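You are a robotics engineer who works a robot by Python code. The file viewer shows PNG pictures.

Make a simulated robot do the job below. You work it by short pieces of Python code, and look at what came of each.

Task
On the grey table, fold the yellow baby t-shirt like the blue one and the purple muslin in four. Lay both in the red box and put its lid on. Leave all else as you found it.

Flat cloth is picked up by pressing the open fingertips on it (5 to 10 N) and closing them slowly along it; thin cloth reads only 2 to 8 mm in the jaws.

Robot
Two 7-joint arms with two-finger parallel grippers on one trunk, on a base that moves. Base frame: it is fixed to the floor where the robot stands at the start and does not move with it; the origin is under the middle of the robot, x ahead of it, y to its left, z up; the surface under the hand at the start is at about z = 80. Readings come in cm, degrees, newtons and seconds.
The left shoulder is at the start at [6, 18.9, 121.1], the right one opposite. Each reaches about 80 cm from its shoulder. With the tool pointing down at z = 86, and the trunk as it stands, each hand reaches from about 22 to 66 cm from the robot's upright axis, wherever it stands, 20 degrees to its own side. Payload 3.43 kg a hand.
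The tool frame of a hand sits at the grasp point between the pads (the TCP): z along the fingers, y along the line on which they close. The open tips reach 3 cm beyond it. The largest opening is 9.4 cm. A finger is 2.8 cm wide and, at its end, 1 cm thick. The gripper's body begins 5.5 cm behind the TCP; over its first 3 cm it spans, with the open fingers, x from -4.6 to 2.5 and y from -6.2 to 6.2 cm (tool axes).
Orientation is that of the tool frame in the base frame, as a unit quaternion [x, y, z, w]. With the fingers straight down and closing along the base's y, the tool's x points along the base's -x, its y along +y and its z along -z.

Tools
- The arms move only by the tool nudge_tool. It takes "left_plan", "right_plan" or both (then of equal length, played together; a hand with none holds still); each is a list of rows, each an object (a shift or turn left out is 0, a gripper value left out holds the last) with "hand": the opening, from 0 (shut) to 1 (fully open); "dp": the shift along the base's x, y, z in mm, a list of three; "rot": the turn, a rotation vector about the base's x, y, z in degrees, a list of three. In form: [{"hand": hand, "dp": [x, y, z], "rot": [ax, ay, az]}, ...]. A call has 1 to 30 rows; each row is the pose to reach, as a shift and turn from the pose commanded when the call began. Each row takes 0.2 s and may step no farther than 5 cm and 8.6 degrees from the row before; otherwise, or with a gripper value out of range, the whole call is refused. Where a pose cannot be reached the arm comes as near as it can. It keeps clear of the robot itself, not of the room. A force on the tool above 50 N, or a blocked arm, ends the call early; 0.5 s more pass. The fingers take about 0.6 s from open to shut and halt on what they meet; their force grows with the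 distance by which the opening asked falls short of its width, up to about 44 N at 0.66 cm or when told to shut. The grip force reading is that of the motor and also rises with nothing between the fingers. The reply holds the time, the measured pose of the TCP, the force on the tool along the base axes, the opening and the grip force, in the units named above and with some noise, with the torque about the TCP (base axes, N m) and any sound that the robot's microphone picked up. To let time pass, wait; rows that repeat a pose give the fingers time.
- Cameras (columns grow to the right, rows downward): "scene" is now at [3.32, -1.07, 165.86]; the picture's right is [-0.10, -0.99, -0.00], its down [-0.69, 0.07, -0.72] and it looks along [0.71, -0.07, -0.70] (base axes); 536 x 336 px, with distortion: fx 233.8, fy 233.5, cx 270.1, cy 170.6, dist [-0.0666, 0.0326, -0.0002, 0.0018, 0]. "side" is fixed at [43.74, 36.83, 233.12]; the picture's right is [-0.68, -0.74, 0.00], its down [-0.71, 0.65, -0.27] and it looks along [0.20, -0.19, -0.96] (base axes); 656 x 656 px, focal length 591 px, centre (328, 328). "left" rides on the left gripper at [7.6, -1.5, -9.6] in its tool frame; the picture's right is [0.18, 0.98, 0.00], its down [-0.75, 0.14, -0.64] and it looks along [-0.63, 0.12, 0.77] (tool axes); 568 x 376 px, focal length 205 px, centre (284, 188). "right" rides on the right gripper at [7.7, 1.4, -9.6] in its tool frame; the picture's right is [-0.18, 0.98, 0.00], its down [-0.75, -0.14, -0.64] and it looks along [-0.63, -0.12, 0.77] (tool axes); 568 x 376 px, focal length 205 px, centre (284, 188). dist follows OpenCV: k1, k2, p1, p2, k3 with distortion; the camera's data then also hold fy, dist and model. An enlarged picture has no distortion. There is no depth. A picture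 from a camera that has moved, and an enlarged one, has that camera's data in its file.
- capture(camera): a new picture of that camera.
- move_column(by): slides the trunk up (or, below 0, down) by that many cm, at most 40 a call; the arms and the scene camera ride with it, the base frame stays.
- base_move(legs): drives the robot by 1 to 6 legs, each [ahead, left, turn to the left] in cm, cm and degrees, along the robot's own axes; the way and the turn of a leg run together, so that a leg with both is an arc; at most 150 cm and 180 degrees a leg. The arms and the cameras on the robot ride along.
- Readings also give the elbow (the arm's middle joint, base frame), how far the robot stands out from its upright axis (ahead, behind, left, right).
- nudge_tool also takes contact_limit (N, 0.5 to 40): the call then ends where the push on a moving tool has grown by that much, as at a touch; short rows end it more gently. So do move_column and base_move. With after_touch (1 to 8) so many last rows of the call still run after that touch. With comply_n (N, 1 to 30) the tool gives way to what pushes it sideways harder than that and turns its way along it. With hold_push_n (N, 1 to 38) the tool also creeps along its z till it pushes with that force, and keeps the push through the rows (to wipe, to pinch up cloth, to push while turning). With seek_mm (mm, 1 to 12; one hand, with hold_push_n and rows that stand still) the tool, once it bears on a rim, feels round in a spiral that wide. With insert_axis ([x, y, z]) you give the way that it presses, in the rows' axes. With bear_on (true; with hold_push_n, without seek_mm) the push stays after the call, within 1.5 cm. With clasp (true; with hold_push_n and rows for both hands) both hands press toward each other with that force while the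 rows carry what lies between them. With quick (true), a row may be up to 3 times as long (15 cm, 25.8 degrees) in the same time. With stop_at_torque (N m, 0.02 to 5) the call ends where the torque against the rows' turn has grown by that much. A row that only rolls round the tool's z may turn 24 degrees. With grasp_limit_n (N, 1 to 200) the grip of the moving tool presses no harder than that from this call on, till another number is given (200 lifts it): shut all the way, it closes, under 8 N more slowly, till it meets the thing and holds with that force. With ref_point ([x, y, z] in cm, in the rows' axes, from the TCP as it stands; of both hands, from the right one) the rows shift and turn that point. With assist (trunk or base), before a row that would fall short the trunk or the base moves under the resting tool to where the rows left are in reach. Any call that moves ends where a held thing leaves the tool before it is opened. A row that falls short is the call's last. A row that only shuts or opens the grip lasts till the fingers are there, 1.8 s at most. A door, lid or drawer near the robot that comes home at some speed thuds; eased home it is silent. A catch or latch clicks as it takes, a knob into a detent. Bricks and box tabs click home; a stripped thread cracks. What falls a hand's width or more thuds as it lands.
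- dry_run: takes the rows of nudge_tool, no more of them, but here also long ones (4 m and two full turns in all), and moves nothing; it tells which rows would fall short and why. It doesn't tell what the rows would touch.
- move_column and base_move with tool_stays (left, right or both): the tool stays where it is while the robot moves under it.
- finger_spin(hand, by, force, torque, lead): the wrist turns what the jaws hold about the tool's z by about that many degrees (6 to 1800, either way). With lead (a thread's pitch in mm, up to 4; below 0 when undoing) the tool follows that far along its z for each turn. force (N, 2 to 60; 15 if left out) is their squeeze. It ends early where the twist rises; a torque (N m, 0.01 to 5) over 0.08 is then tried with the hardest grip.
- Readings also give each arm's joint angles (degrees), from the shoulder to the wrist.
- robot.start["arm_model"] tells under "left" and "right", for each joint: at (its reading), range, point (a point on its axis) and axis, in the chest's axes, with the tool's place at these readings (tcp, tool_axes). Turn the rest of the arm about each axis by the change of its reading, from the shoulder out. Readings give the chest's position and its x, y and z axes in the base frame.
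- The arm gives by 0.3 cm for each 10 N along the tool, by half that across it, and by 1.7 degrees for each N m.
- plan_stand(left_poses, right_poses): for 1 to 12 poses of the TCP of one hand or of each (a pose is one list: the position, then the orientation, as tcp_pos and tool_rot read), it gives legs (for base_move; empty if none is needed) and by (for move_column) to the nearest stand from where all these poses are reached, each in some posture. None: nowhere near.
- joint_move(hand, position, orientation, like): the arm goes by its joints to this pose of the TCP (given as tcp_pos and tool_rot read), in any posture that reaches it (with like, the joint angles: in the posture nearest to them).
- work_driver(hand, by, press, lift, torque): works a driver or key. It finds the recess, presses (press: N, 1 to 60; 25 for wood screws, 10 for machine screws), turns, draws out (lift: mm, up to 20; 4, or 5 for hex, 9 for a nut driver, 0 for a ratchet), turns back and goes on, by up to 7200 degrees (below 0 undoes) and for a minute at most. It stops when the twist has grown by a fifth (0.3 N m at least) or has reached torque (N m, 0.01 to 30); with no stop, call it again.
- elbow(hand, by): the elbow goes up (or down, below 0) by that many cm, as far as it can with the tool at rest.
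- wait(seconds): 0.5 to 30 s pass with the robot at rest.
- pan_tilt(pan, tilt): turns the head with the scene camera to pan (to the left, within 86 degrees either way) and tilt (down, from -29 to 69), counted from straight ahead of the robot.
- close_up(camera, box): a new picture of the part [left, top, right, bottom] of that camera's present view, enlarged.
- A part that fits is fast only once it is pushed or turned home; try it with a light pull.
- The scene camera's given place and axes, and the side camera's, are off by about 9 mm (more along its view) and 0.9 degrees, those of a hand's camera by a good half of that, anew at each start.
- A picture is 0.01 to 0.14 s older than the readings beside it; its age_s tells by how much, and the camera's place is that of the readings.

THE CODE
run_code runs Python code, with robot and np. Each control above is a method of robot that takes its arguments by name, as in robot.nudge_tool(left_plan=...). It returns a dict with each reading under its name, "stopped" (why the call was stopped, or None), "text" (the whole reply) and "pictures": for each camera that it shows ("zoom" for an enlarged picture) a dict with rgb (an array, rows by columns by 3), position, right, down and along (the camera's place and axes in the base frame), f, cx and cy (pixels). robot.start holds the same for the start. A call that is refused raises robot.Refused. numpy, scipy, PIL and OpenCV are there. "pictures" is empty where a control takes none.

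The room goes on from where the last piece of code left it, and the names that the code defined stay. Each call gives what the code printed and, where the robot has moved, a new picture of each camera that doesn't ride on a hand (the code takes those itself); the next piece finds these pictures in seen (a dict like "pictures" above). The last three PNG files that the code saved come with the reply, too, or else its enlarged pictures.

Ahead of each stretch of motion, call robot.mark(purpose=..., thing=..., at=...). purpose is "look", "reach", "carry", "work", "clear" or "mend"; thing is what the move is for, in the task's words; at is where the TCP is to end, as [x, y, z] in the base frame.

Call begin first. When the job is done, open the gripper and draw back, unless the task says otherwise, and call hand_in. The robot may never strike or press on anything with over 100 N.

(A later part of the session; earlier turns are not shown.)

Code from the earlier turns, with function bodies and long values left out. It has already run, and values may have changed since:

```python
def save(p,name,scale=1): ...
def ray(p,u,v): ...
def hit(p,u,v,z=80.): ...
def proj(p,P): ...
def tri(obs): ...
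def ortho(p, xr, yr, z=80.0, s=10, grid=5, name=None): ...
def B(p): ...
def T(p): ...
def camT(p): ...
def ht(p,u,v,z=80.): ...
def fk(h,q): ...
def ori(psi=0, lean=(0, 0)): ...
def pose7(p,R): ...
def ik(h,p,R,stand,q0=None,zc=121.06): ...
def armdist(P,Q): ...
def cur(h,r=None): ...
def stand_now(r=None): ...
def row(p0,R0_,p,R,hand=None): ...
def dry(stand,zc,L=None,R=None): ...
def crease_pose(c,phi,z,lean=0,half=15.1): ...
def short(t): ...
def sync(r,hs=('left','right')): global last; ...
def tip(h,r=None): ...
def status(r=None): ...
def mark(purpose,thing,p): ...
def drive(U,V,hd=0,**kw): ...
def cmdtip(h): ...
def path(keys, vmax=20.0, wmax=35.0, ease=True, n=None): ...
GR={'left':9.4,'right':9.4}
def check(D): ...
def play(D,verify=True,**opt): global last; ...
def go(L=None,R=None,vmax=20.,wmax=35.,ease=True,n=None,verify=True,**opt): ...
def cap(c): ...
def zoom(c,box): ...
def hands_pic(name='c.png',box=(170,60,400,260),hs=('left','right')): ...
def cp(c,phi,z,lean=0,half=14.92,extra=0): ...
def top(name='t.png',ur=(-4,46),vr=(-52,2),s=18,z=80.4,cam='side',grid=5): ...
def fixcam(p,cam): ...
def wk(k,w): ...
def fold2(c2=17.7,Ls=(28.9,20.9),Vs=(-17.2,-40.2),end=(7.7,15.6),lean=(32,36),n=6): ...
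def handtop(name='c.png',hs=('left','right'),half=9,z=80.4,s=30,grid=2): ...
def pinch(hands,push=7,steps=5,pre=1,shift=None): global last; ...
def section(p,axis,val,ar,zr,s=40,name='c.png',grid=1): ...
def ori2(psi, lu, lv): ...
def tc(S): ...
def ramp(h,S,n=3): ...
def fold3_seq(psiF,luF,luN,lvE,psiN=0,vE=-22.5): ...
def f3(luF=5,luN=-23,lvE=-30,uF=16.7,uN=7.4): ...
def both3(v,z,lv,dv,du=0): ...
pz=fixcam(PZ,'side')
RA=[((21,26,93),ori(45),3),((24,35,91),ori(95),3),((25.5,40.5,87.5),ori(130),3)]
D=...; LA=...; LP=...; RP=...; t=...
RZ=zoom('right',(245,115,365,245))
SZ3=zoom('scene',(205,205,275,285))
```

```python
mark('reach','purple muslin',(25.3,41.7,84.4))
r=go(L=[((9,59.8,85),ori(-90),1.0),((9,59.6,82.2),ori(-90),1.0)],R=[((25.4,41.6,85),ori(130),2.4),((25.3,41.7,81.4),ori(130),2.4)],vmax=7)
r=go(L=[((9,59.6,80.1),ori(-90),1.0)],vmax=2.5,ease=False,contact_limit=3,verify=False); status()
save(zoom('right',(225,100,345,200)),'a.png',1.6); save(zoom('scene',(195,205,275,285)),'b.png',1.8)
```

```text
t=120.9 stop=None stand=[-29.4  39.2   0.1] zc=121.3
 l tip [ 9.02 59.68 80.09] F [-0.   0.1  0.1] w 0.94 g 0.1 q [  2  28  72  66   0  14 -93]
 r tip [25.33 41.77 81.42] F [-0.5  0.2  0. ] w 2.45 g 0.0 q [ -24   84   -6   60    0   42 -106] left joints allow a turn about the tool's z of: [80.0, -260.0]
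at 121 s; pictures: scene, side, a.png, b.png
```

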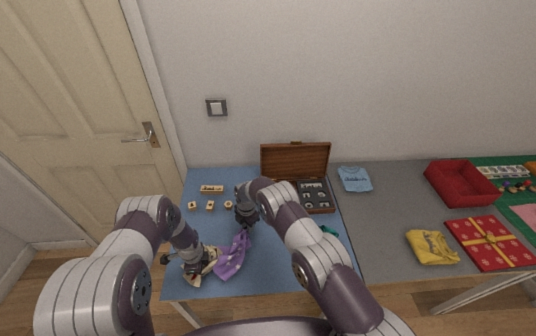

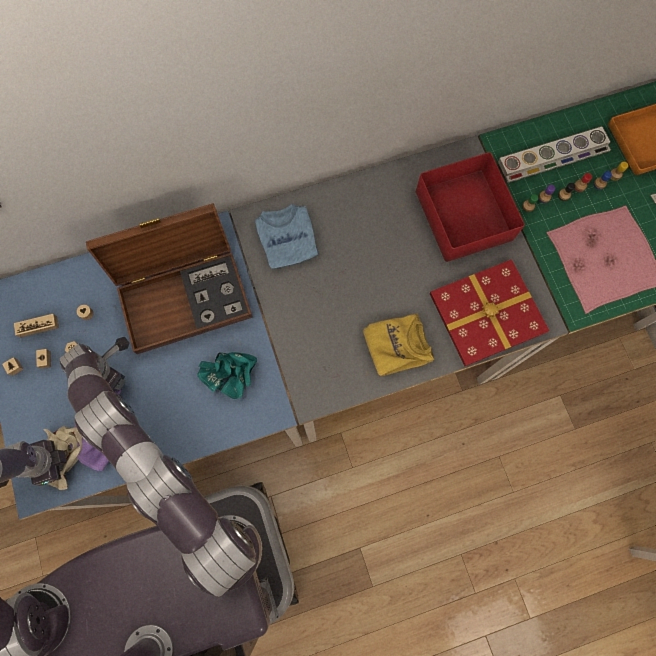

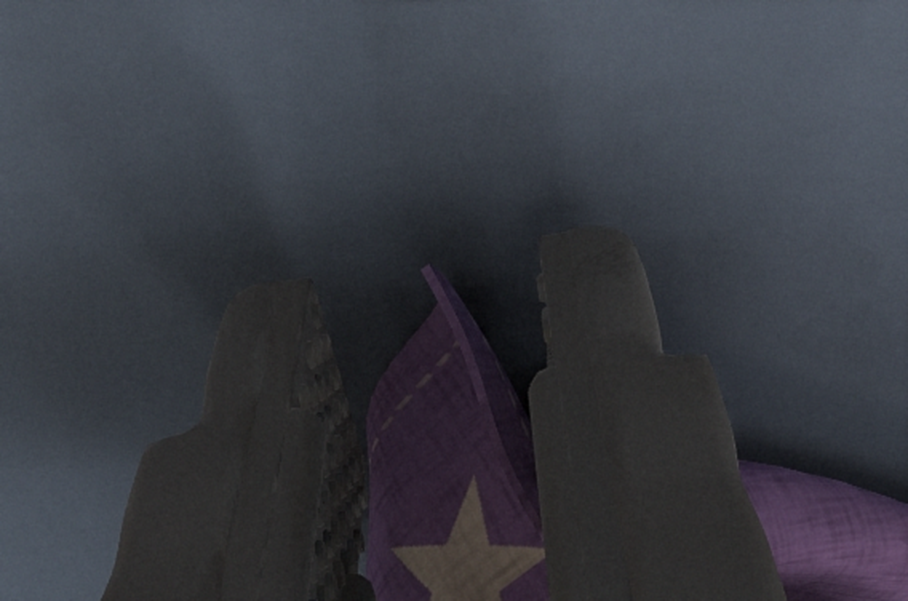

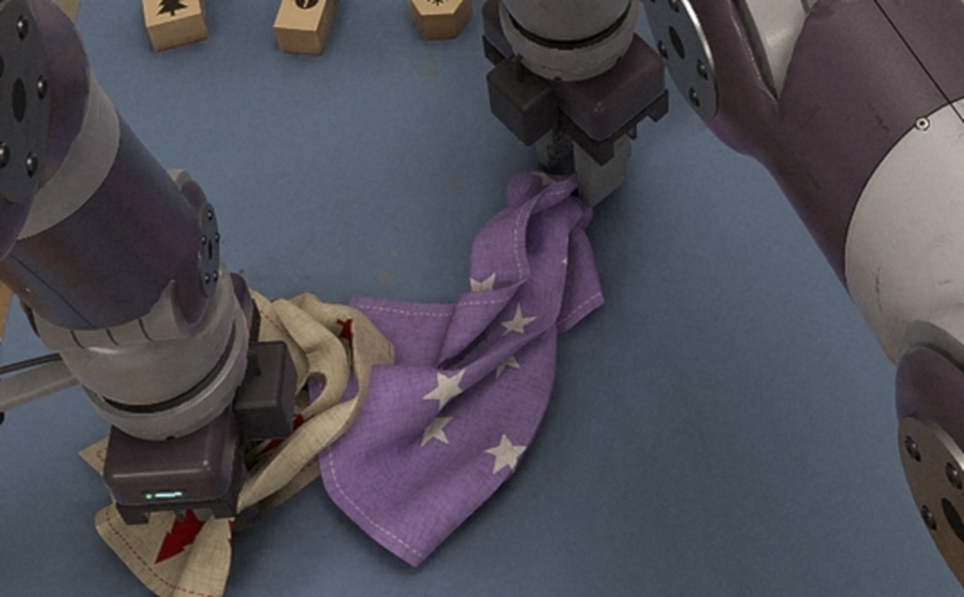

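```python
mark('work','purple muslin',(23.5,25,88))
r=go(L=[((9,59.6,79.5),ori(-90),1.0)],n=4,ease=False,contact_limit=2.5,verify=False)
r=robot.nudge_tool(right_plan=[{'hand':0.1},{'hand':0.0}]); last=r; GR['right']=0; status()
r=go(R=[((25.5,38,84),ori(120),0),((24.5,31,85),ori(108),0),((23.5,25,85),ori(100),0)],vmax=8); status()
top('t.png',ur=(0,34),vr=(15,72),s=18,z=81); save(zoom('scene',(195,205,315,285)),'b.png',2)
```

```text
t=127.5 stop=None stand=[-29.4  39.2   0.1] zc=121.3
 l tip [ 8.99 59.6  80.01] F [-0.1 -0.1  0. ] w 0.94 g 0.1 q [  2  28  72  66   0  13 -92]
 r tip [25.31 41.76 81.42] F [-0.5 -0.   0.2] w 0.21 g 17.5 q [ -24   84   -6   60    0   42 -106] right joints allow a turn about the tool's z of: [280.0, -60.0]
t=131.0 stop=None stand=[-29.4  39.2   0.1] zc=121.3
 l tip [ 8.99 59.55 80.02] F [-0.1 -0.1 -0.1] w 0.94 g 0.0 q [  2  28  72  66   0  13 -92]
 r tip [23.55 25.02 85.06] F [-0.9  0.1 -0.2] w 0.21 g 17.5 q [ -6  66   2  83   0  29 -95] right joints allow a turn about the tool's z of: [260.0, -70.0]
at 131 s; pictures: scene, side, t.png, b.png
```

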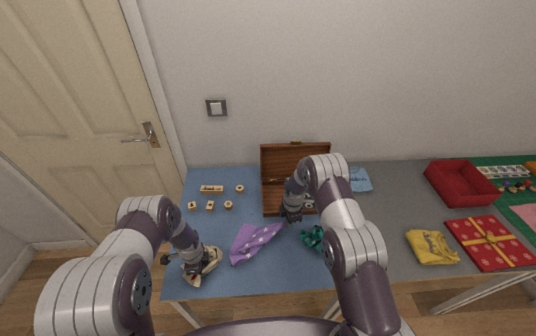

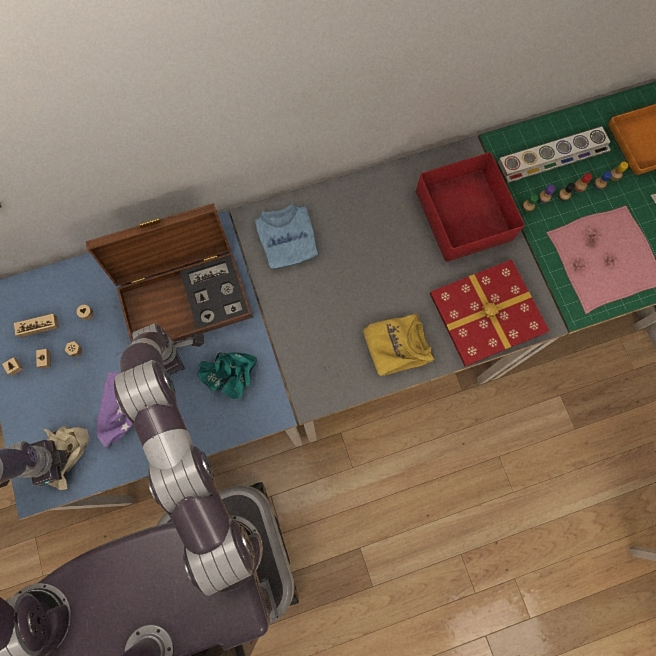

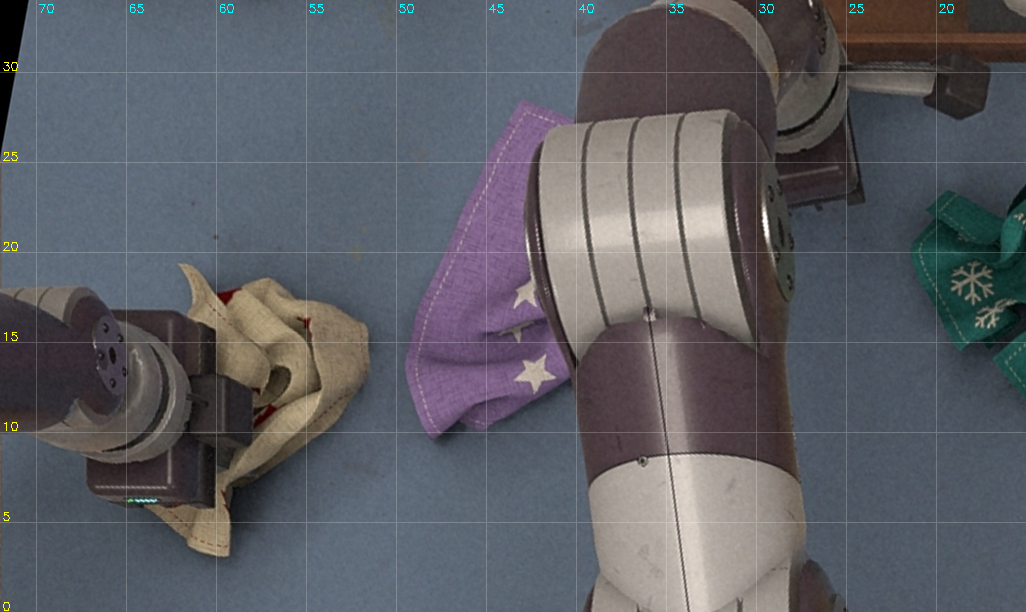

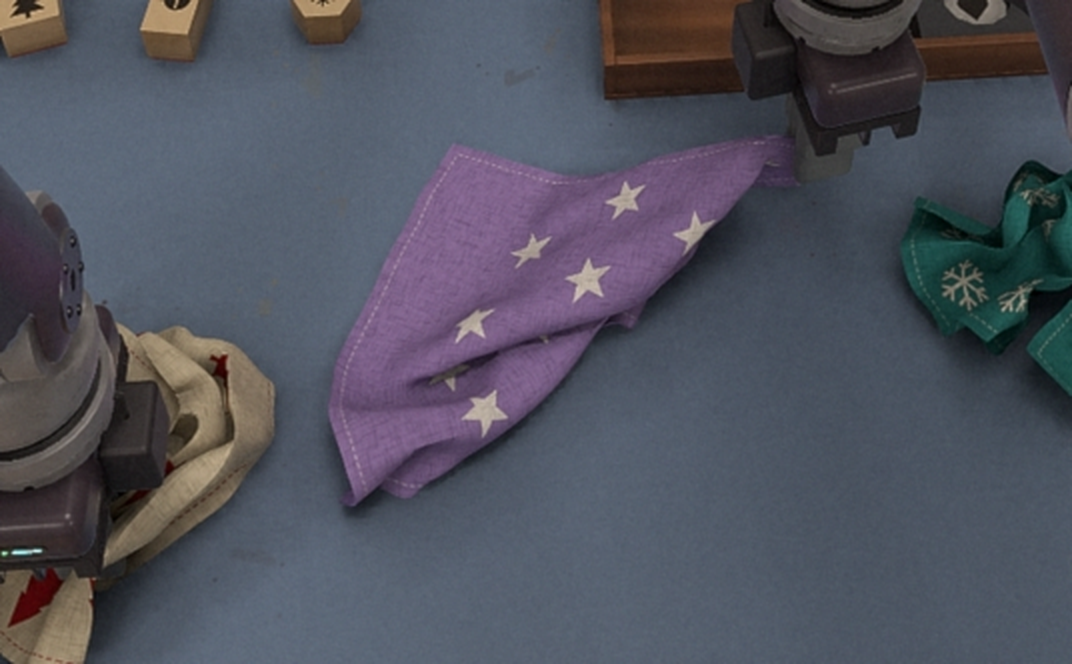

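```python
mark('reach','purple muslin',(26.5,42,86))
r=go(L=[((9,59.6,85),ori(-90),1.2),((14,55,89),ori(-97),2),((23,45,87),ori(-107),2.5),((26.3,42.2,82.6),ori(-110),2.5)],vmax=15); status()
handtop(half=7,s=38,z=80.1,hs=('left',)); save(zoom('right',(200,90,380,240)),'a.png',1.6); save(cap('left'),'l.png',1.6)
```

```text
t=134.1 stop=None stand=[-29.4  39.2   0.1] zc=121.3
 l tip [26.31 42.12 82.66] F [-0.2  0.   0.2] w 2.45 g 0.1 q [-18  65  34  33   0  47 -92]
 r tip [23.49 25.05 85.07] F [-0.4  0.2 -0.4] w 0.21 g 17.3 q [ -6  66   2  84   0  29 -94] left joints allow a turn about the tool's z of: [80.0, -260.0]
at 134 s; pictures: scene, side, c.png, a.png, l.png
```

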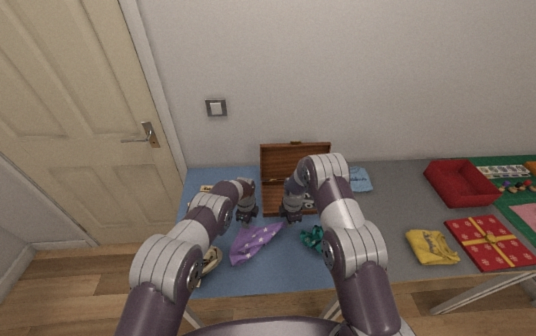

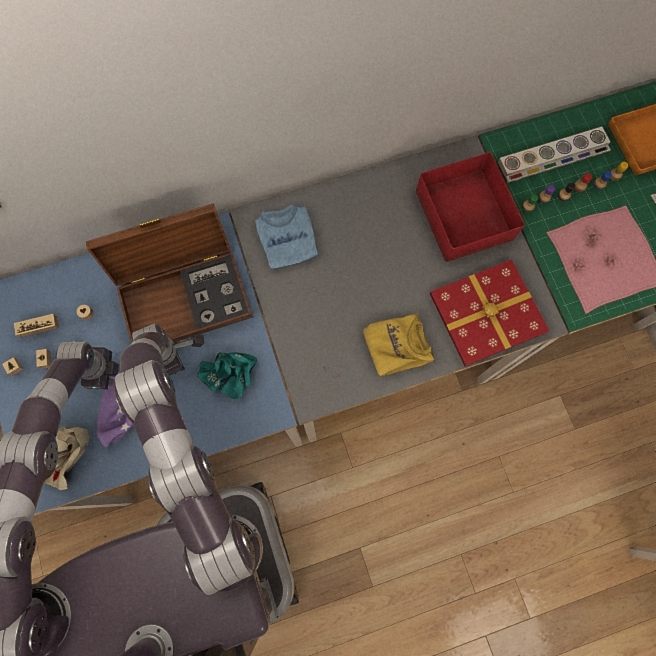

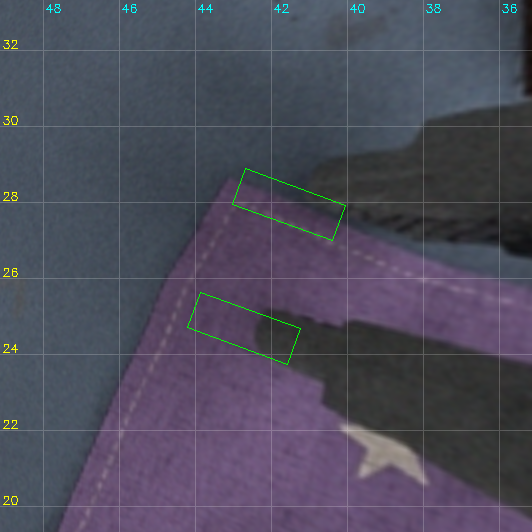

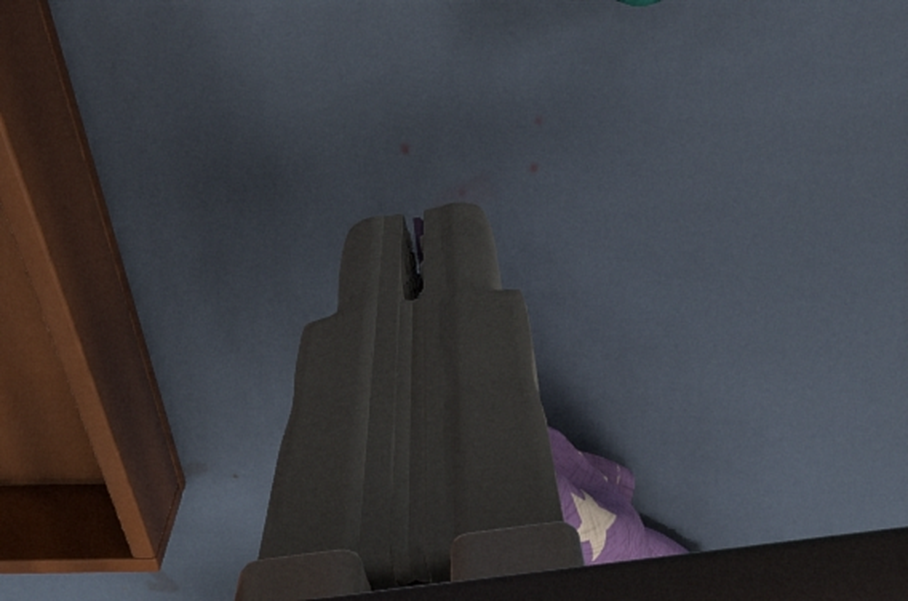

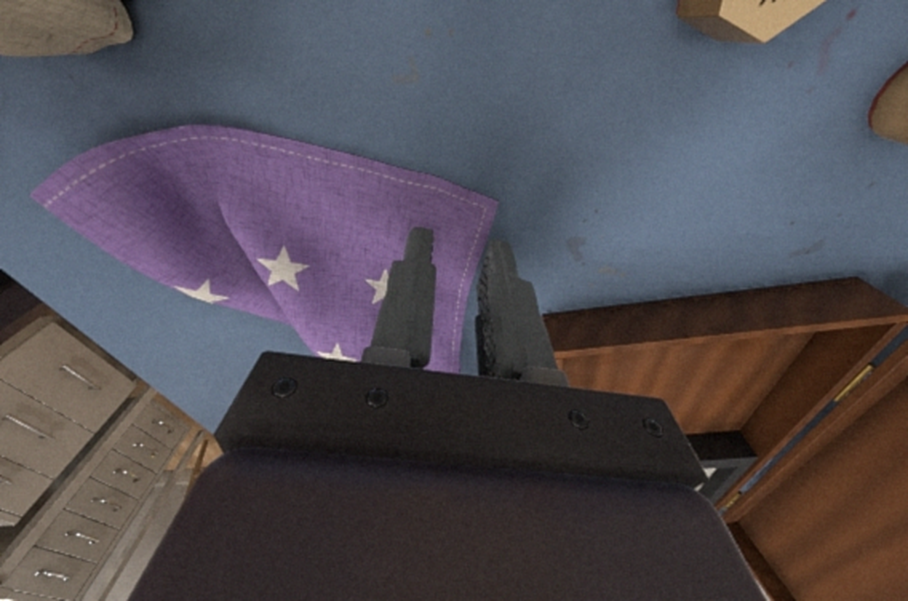

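```python
mark('reach','purple muslin',(26.1,42.3,83))
r=go(L=[((26.1,42.3,80.8),ori(-111),2.5),((26.1,42.3,79.4),ori(-111),2.5)],vmax=3,ease=False,contact_limit=4,verify=False); status()
mark('work','purple muslin',(26.1,42.3,83))
r=pinch(['left'],push=7,steps=5,pre=2); status()
save(zoom('left',(205,100,355,200)),'a.png',1.5)
```

```text
t=136.0 stop=stopped in row 6 (left hand): the force on the tool changed by as much as was asked; the commanded pose now lies on the row's line, as far along as the tool got stand=[-29.4  39.2   0.1] zc=121.3
 l tip [26.24 42.22 80.2 ] F [-0.1 -0.1  0.9] w 2.45 g 0.1 q [-18  70  33  31   0  46 -93]
 r tip [23.51 25.05 85.06] F [-0.6 -0.1 -0.5] w 0.21 g 17.4 q [ -6  66   2  83   0  29 -94] left joints allow a turn about the tool's z of: [70.0, -260.0] stopped in row 6 (left hand): the force on the tool changed by as much as was asked; the commanded pose now lies on the row's line, as far along as the tool got
t=137.8 stop=None stand=[-29.4  39.2   0.1] zc=121.3
 l tip [26.24 42.19 80.17] F [-0.   1.6  7.2] w 0.17 g 43.8 q [-18  70  32  31   0  47 -93]
 r tip [23.49 25.05 85.07] F [-0.5 -0.1 -0.4] w 0.21 g 18.2 q [ -6  66   2  83   0  29 -94] left joints allow a turn about the tool's z of: [70.0, -260.0]
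at 138 s; pictures: scene, side, a.png
```

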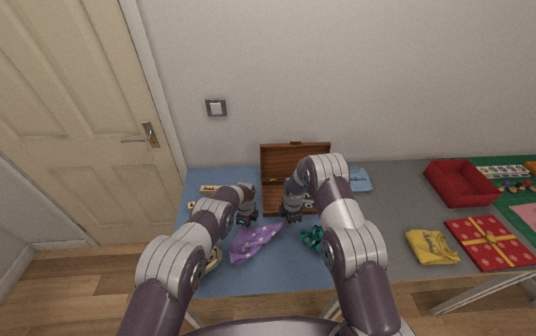

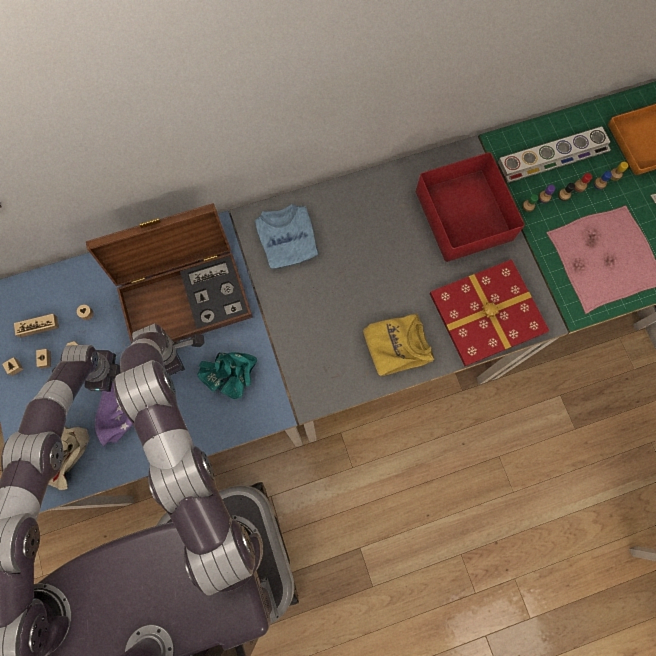

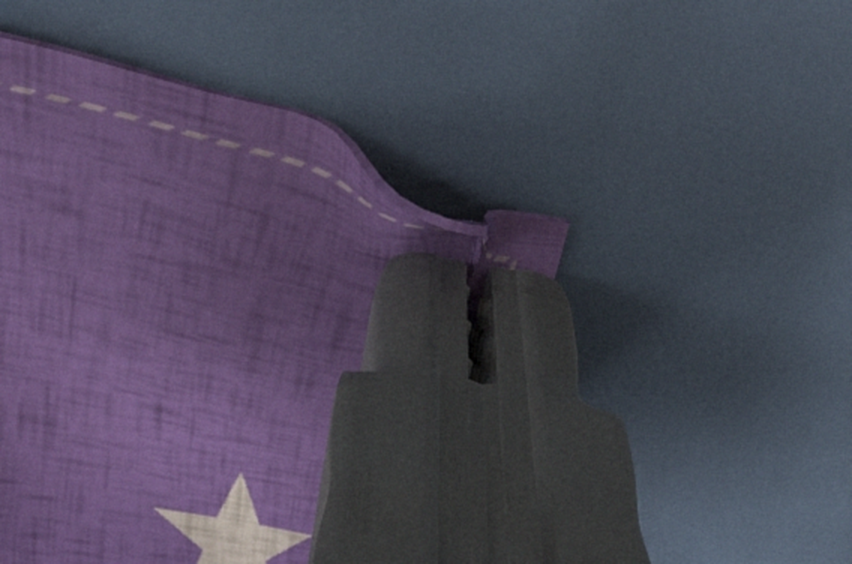

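```python
def mp(u,v,z,sp=18.3,lean=0,phi=90,out=0,w=0):
    e=np.array([np.cos(np.radians(phi)),np.sin(np.radians(phi)),0]); n=np.array([-e[1],e[0]]); c=np.array([u,v,z])
    return (c+e*sp/2,ori(phi-180,n*lean+e[:2]*out),w),(c-e*sp/2,ori(phi,n*lean-e[:2]*out),w)
ks=[mp(24.5,34,88,17.9,3,phi=83),mp(21,35,98,18.3,10,phi=88),mp(18,36,110,18.6,18)]
mark('carry','purple muslin',(17,27,113))
r=go(L=[k[0] for k in ks],R=[k[1] for k in ks],vmax=13); status()
save(zoom('scene',(190,140,330,270)),'b.png',2); hands_pic(box=(150,60,430,245))
```

```text
t=141.9 stop=None stand=[-29.4  39.2   0.1] zc=121.3
 l tip [ 17.81  45.45 109.71] F [-0.1 -0.1 -0.2] w 0.17 g 43.9 q [-21  -6  53  80 -11  37 -62]
 r tip [ 18.    26.7  110.03] F [-0.4  0.2 -0.3] w 0.21 g 17.9 q [-11  18   2 118  -8  25 -72] left joints allow a turn about the tool's z of: [110.0, -230.0] right joints allow a turn about the tool's z of: [240.0, -100.0]
at 143 s; pictures: scene, side, b.png, c.png
```

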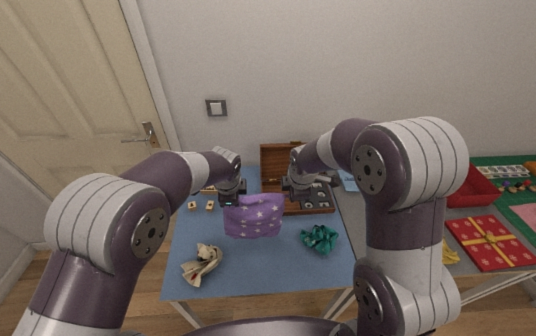

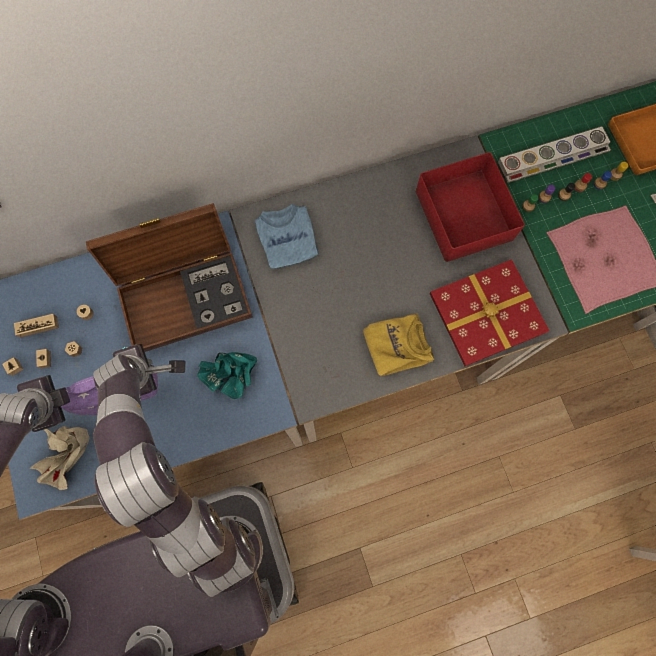

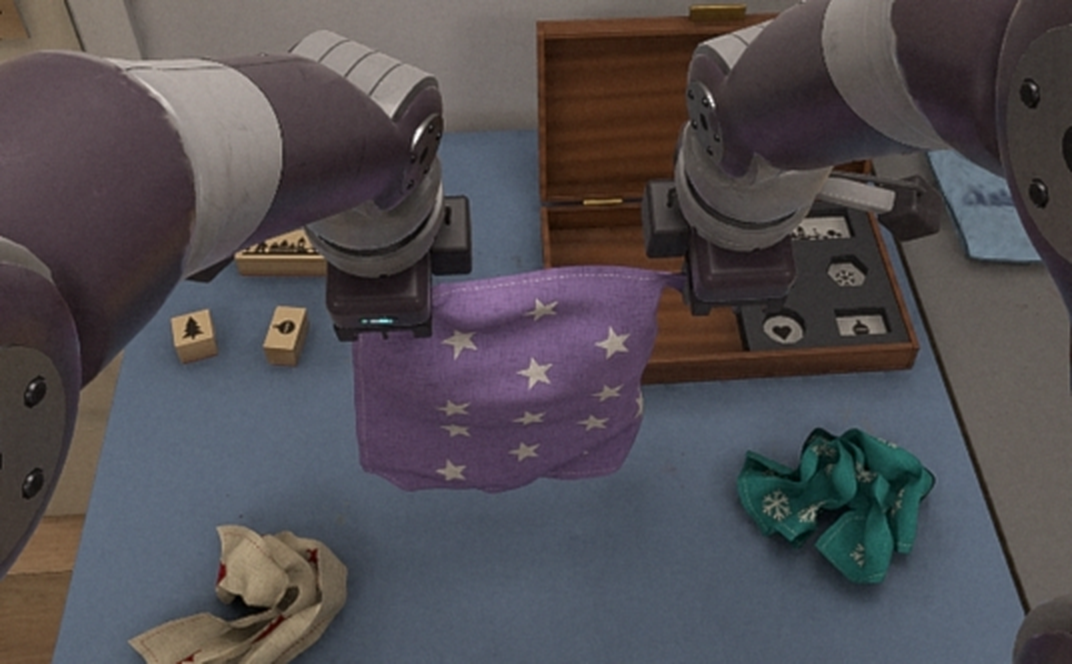

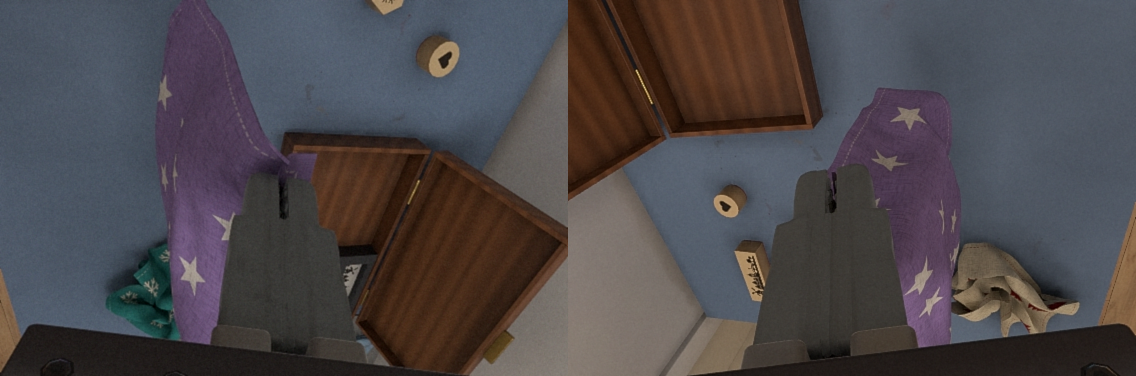

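```python
save(zoom('scene',(218,180,300,245)),'a.png',2); save(zoom('side',(45,350,150,440)),'b.png',1.3); save(zoom('right',(240,95,370,250)),'c.png',2)
```

```text
at 143 s; pictures: a.png, b.png, c.png
```

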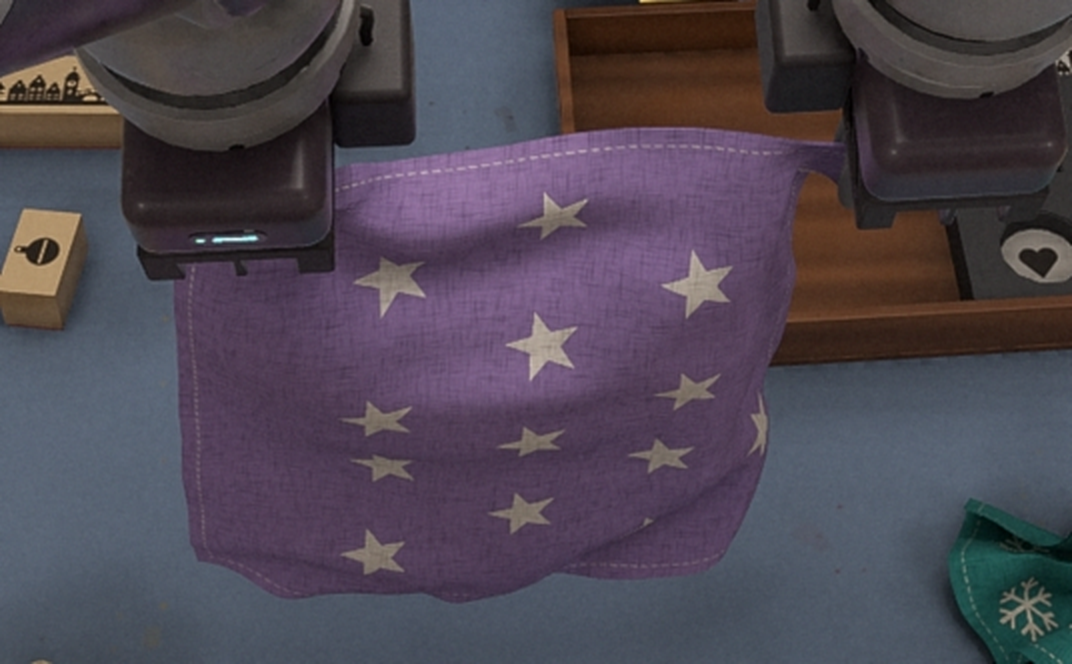

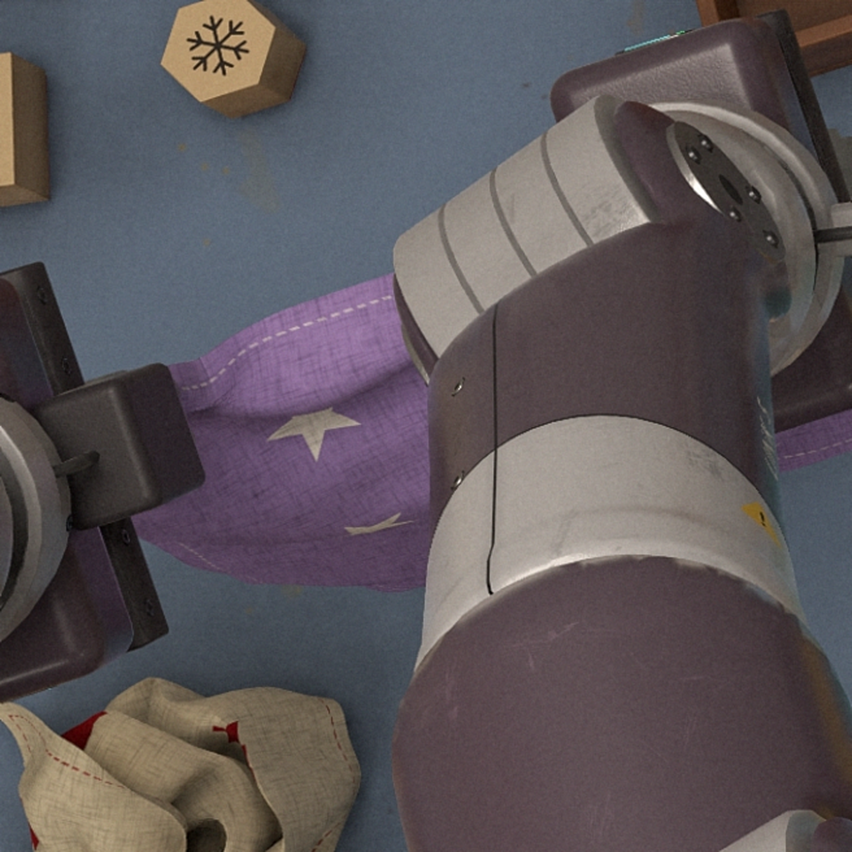

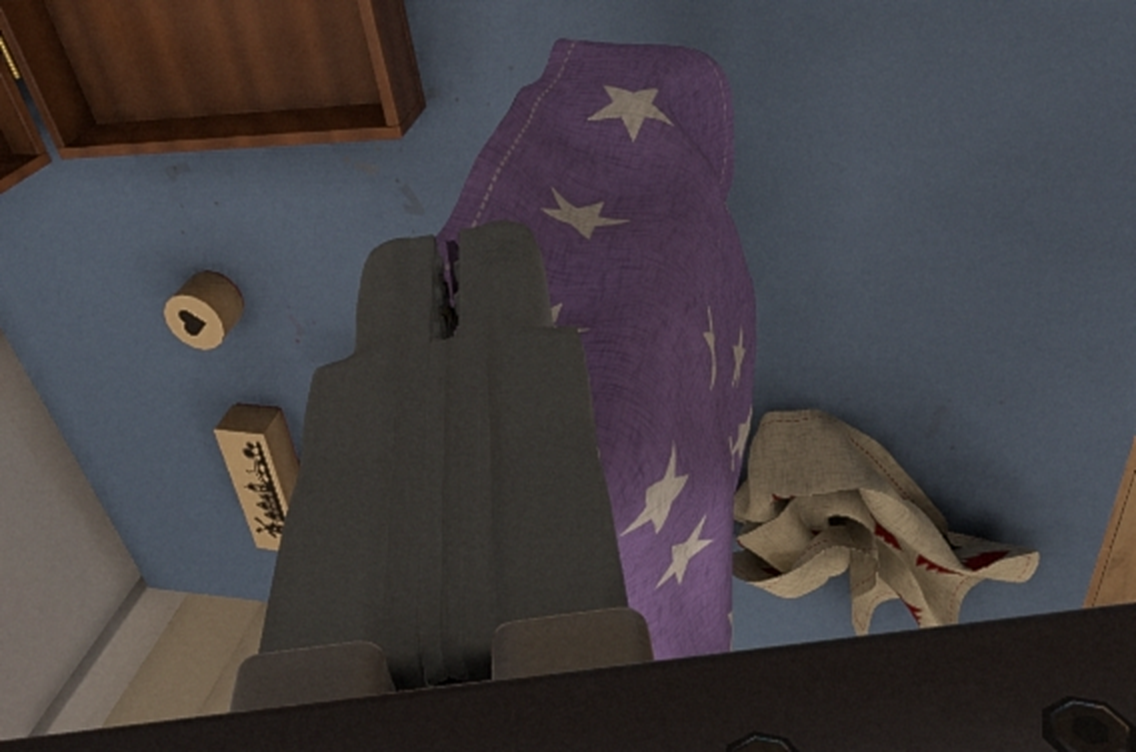

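```python
def mp2(u,v,z,sp,lean,lr=24,ll=6,w=0,dz=0):
    return ((u,v+sp/2,z),ori2(-90,-lean,ll),w),((u,v-sp/2,z+dz),ori2(90,-lean,lr),w)
k=mp2(18,35.5,110,20.0,18)
mark('carry','purple muslin',(17,26.6,112.6))
r=go(L=[k[0]],R=[k[1]],vmax=6,wmax=22); status()
save(zoom('scene',(208,170,310,255)),'a.png',2); hands_pic(box=(150,30,430,245))
```

```text
t=144.5 stop=None stand=[-29.4  39.2   0.1] zc=121.4
 l tip [ 17.82  45.69 109.77] F [-0.2  0.  -0.2] w 0.17 g 44.3 q [-17  -7  51  84   0  33 -73]
 r tip [ 18.    25.53 110.14] F [-0.5  0.2 -0.5] w 0.21 g 17.6 q [-23  22   4 112 -45  42 -36] left joints allow a turn about the tool's z of: [100.0, -240.0] right joints allow a turn about the tool's z of: [210.0, -130.0]
at 145 s; pictures: scene, side, a.png, c.png
```

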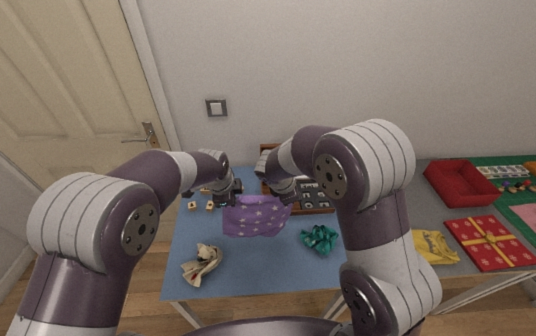

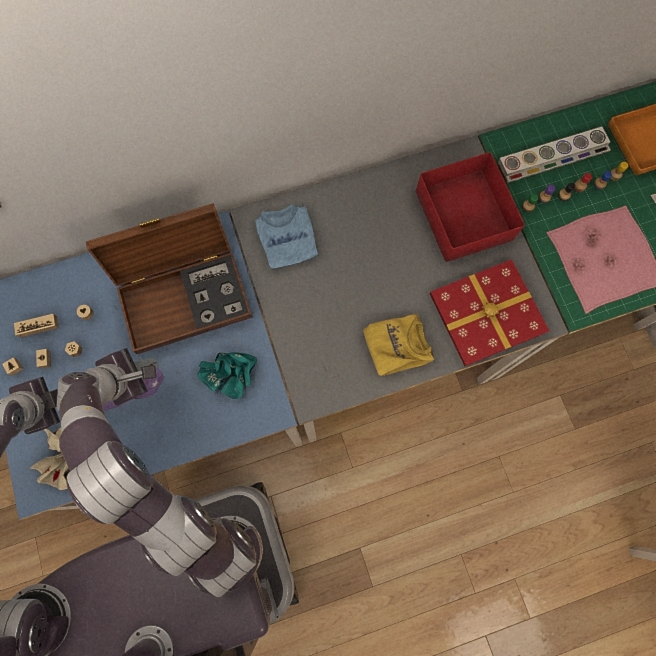

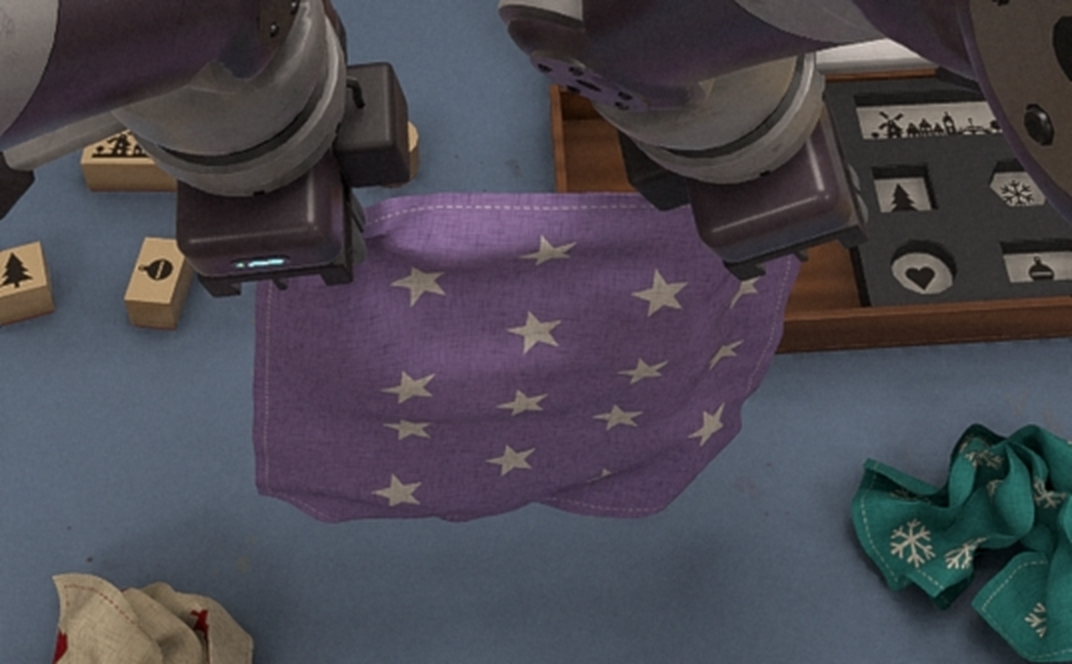

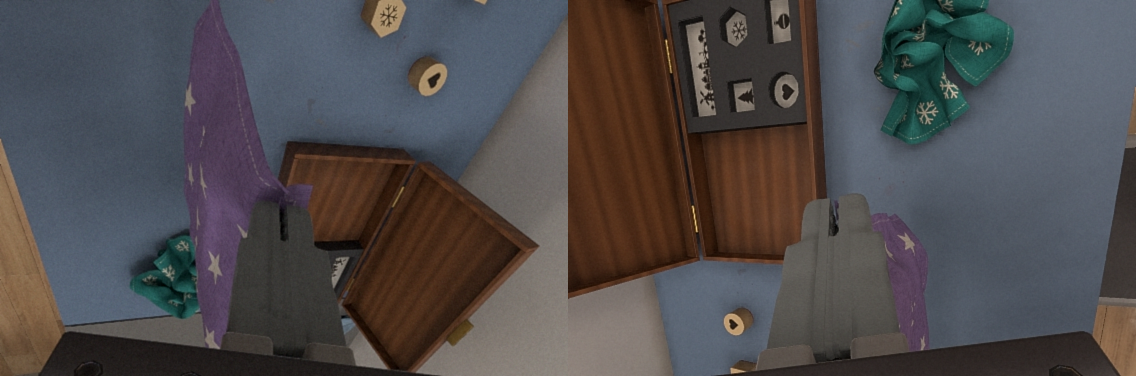

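```python
def cfold(v0=-10.5,v1=-13,u0=10,uf=23,sp=20.2):
    k=[mp2(18,-13,108,sp,14),mp2(u0+2,v0,105,sp,4),mp2(u0+2,v0,101.5,sp,2),mp2(u0+8,v0,96,sp,2),mp2(u0+17,v0,90,sp,4),mp2(uf+14.5,v1,88.5,sp,14),mp2(uf+9,v1,88.5,sp,18),mp2(uf+5,v1,85.5,sp,26),mp2(uf+2,v1,82,sp,34)]
    return [x[0] for x in k],[x[1] for x in k]
L,R=cfold()
for st in[(-24.5,-11.5,0),(-24.5,-7,0),(-24.5,-3,0),(-27,-7,0)]:
    print(st,short(dry(st,121.4,tc(L),tc(R))))
```

```text
(-24.5, -11.5, 0) every row is in reach
(-24.5, -7, 0) every row is in reach
(-24.5, -3, 0) every row is in reach
(-27, -7, 0) every row is in reach
at 145 s; pictures: scene, side
```

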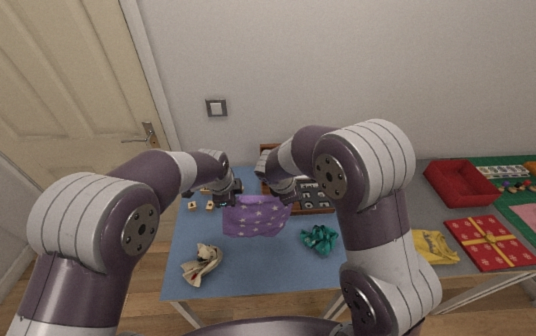

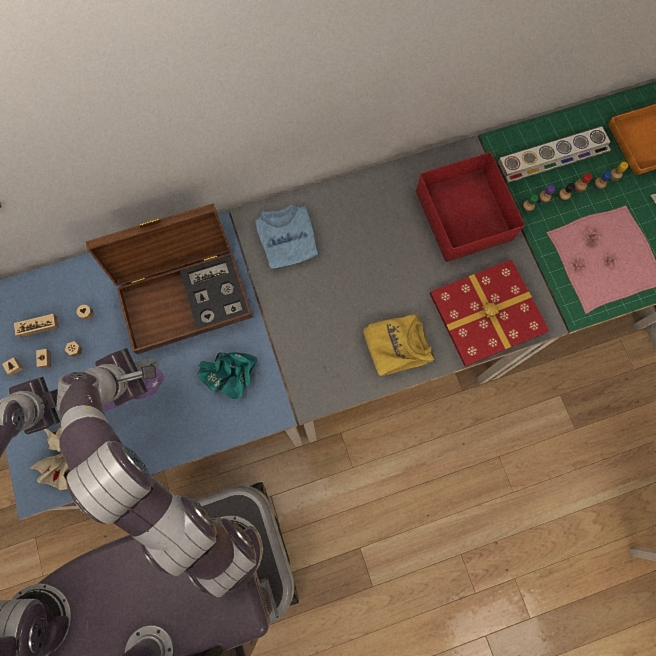

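```python
mark('carry','purple muslin',(30,-20,93))
r=drive(-26,-8,0); status()
ks=[mp2(13,-10.8,106,20.2,5),mp2(11,-10.3,101.5,20.2,2),mp2(17,-10.3,96,20.2,2),mp2(24,-10.3,91.5,20.2,3),mp2(30,-10.5,89.5,20.2,6)]
r=go(L=[k[0] for k in ks],R=[k[1] for k in ks],vmax=10,wmax=22); status()
top(ur=(-2,44),vr=(-42,8),s=18,z=80.2); save(zoom('scene',(175,170,335,290)),'a.png',2)
```

```text
t=148.2 stop=None stand=[-25.5  -9.4  -0.2] zc=121.4
 l tip [ 21.33  -3.04 109.75] F [-0.3 -0.1 -0.3] w 0.17 g 44.1 q [-17  -7  51  84   0  33 -73]
 r tip [ 21.38 -23.17 110.07] F [-0.2  0.1 -0.6] w 0.21 g 17.3 q [-23  22   4 112 -45  42 -36]
t=153.2 stop=None stand=[-25.5  -9.5  -0.2] zc=121.4
 l tip [29.98 -0.51 89.47] F [-0.1 -0.2 -0.2] w 0.17 g 44.0 q [ -9  46  36  58   9  33 -88]
 r tip [ 29.93 -20.74  89.46] F [-0.8  0.3 -0.4] w 0.21 g 17.2 q [-20  66   4  72 -35  47 -45] left joints allow a turn about the tool's z of: [80.0, -160.0] right joints allow a turn about the tool's z of: [220.0, -120.0]
at 153 s; pictures: scene, side, t.png, a.png
```

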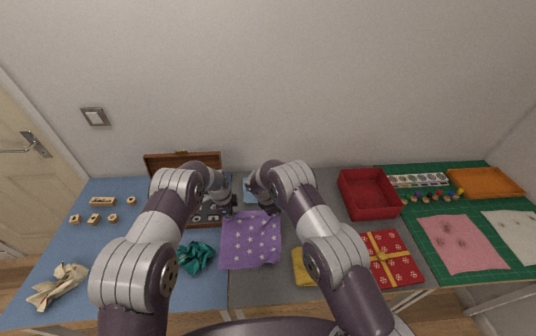

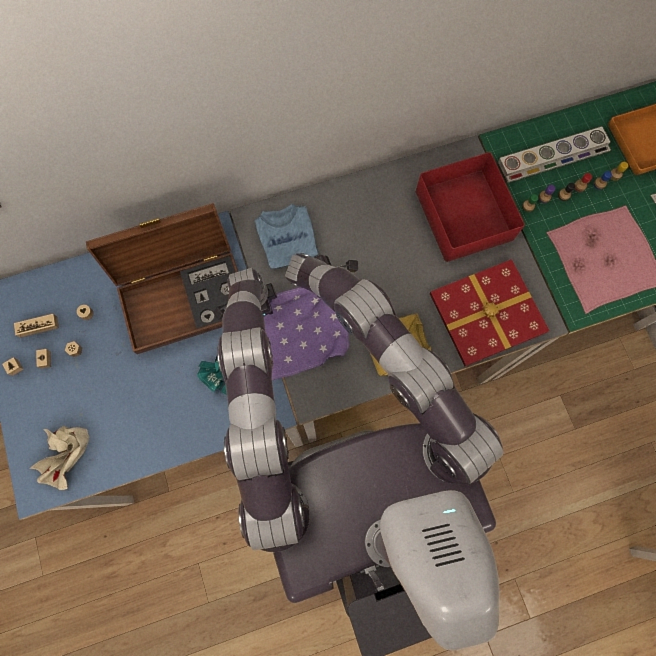

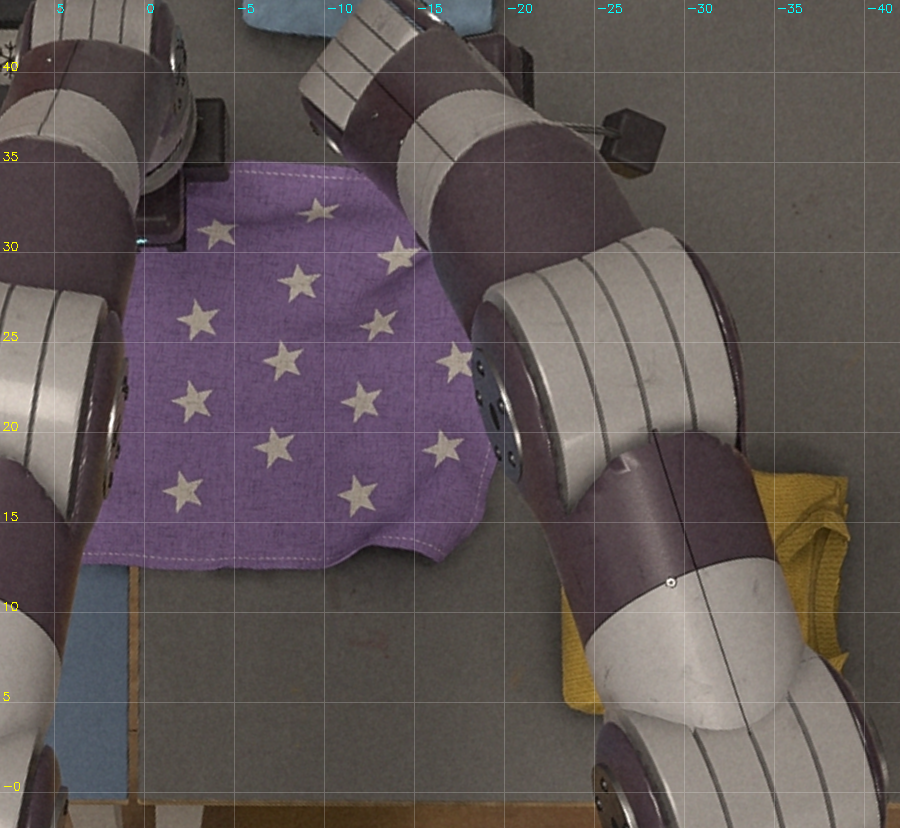

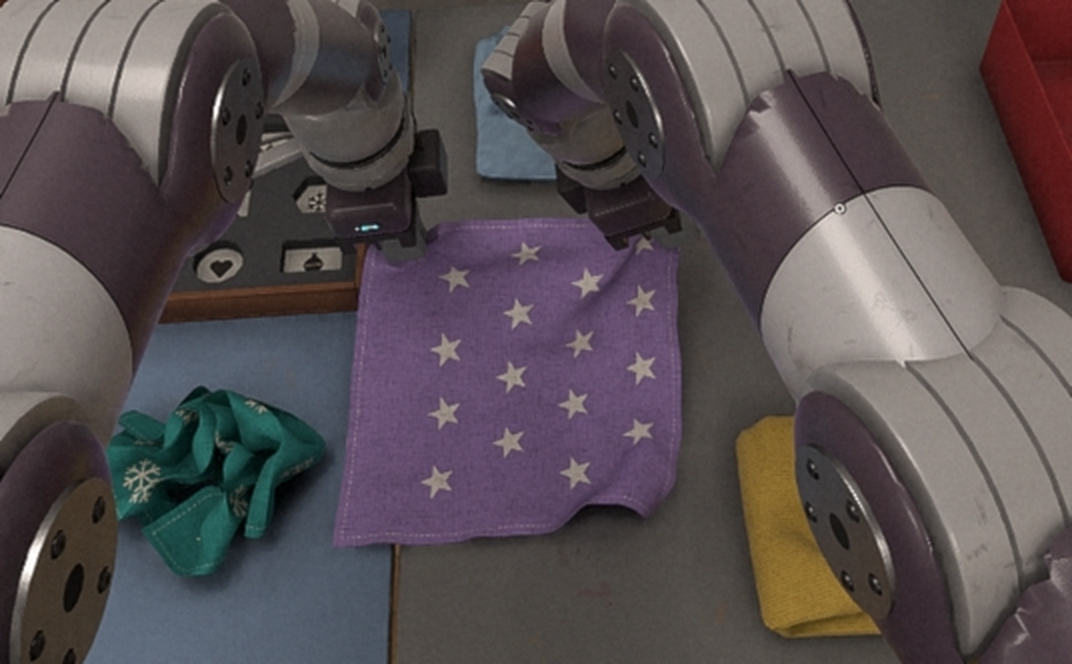

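```python
ks=[mp2(35,-13,88.8,20.3,12),mp2(39.5,-16,88.5,20.3,18)]
mark('carry','purple muslin',(38.6,-25,91))
r=go(L=[k[0] for k in ks],R=[k[1] for k in ks],vmax=7,wmax=22); status()
top(ur=(8,48),vr=(-36,8),s=20,z=80.2); save(zoom('scene',(205,180,315,270)),'a.png',2)
```

```text
t=155.4 stop=None stand=[-25.5  -9.5  -0.2] zc=121.5
 l tip [39.47 -6.09 88.49] F [-0.4 -0.2 -0.1] w 0.17 g 44.0 q [-14  63  25  41   2  31 -77]
 r tip [ 39.48 -26.34  88.44] F [-0.8  0.1 -0.3] w 0.21 g 17.6 q [-12  75   2  60 -44  39 -48] left joints allow a turn about the tool's z of: [90.0, -240.0] right joints allow a turn about the tool's z of: [220.0, -120.0]
at 156 s; pictures: scene, side, t.png, a.png
```

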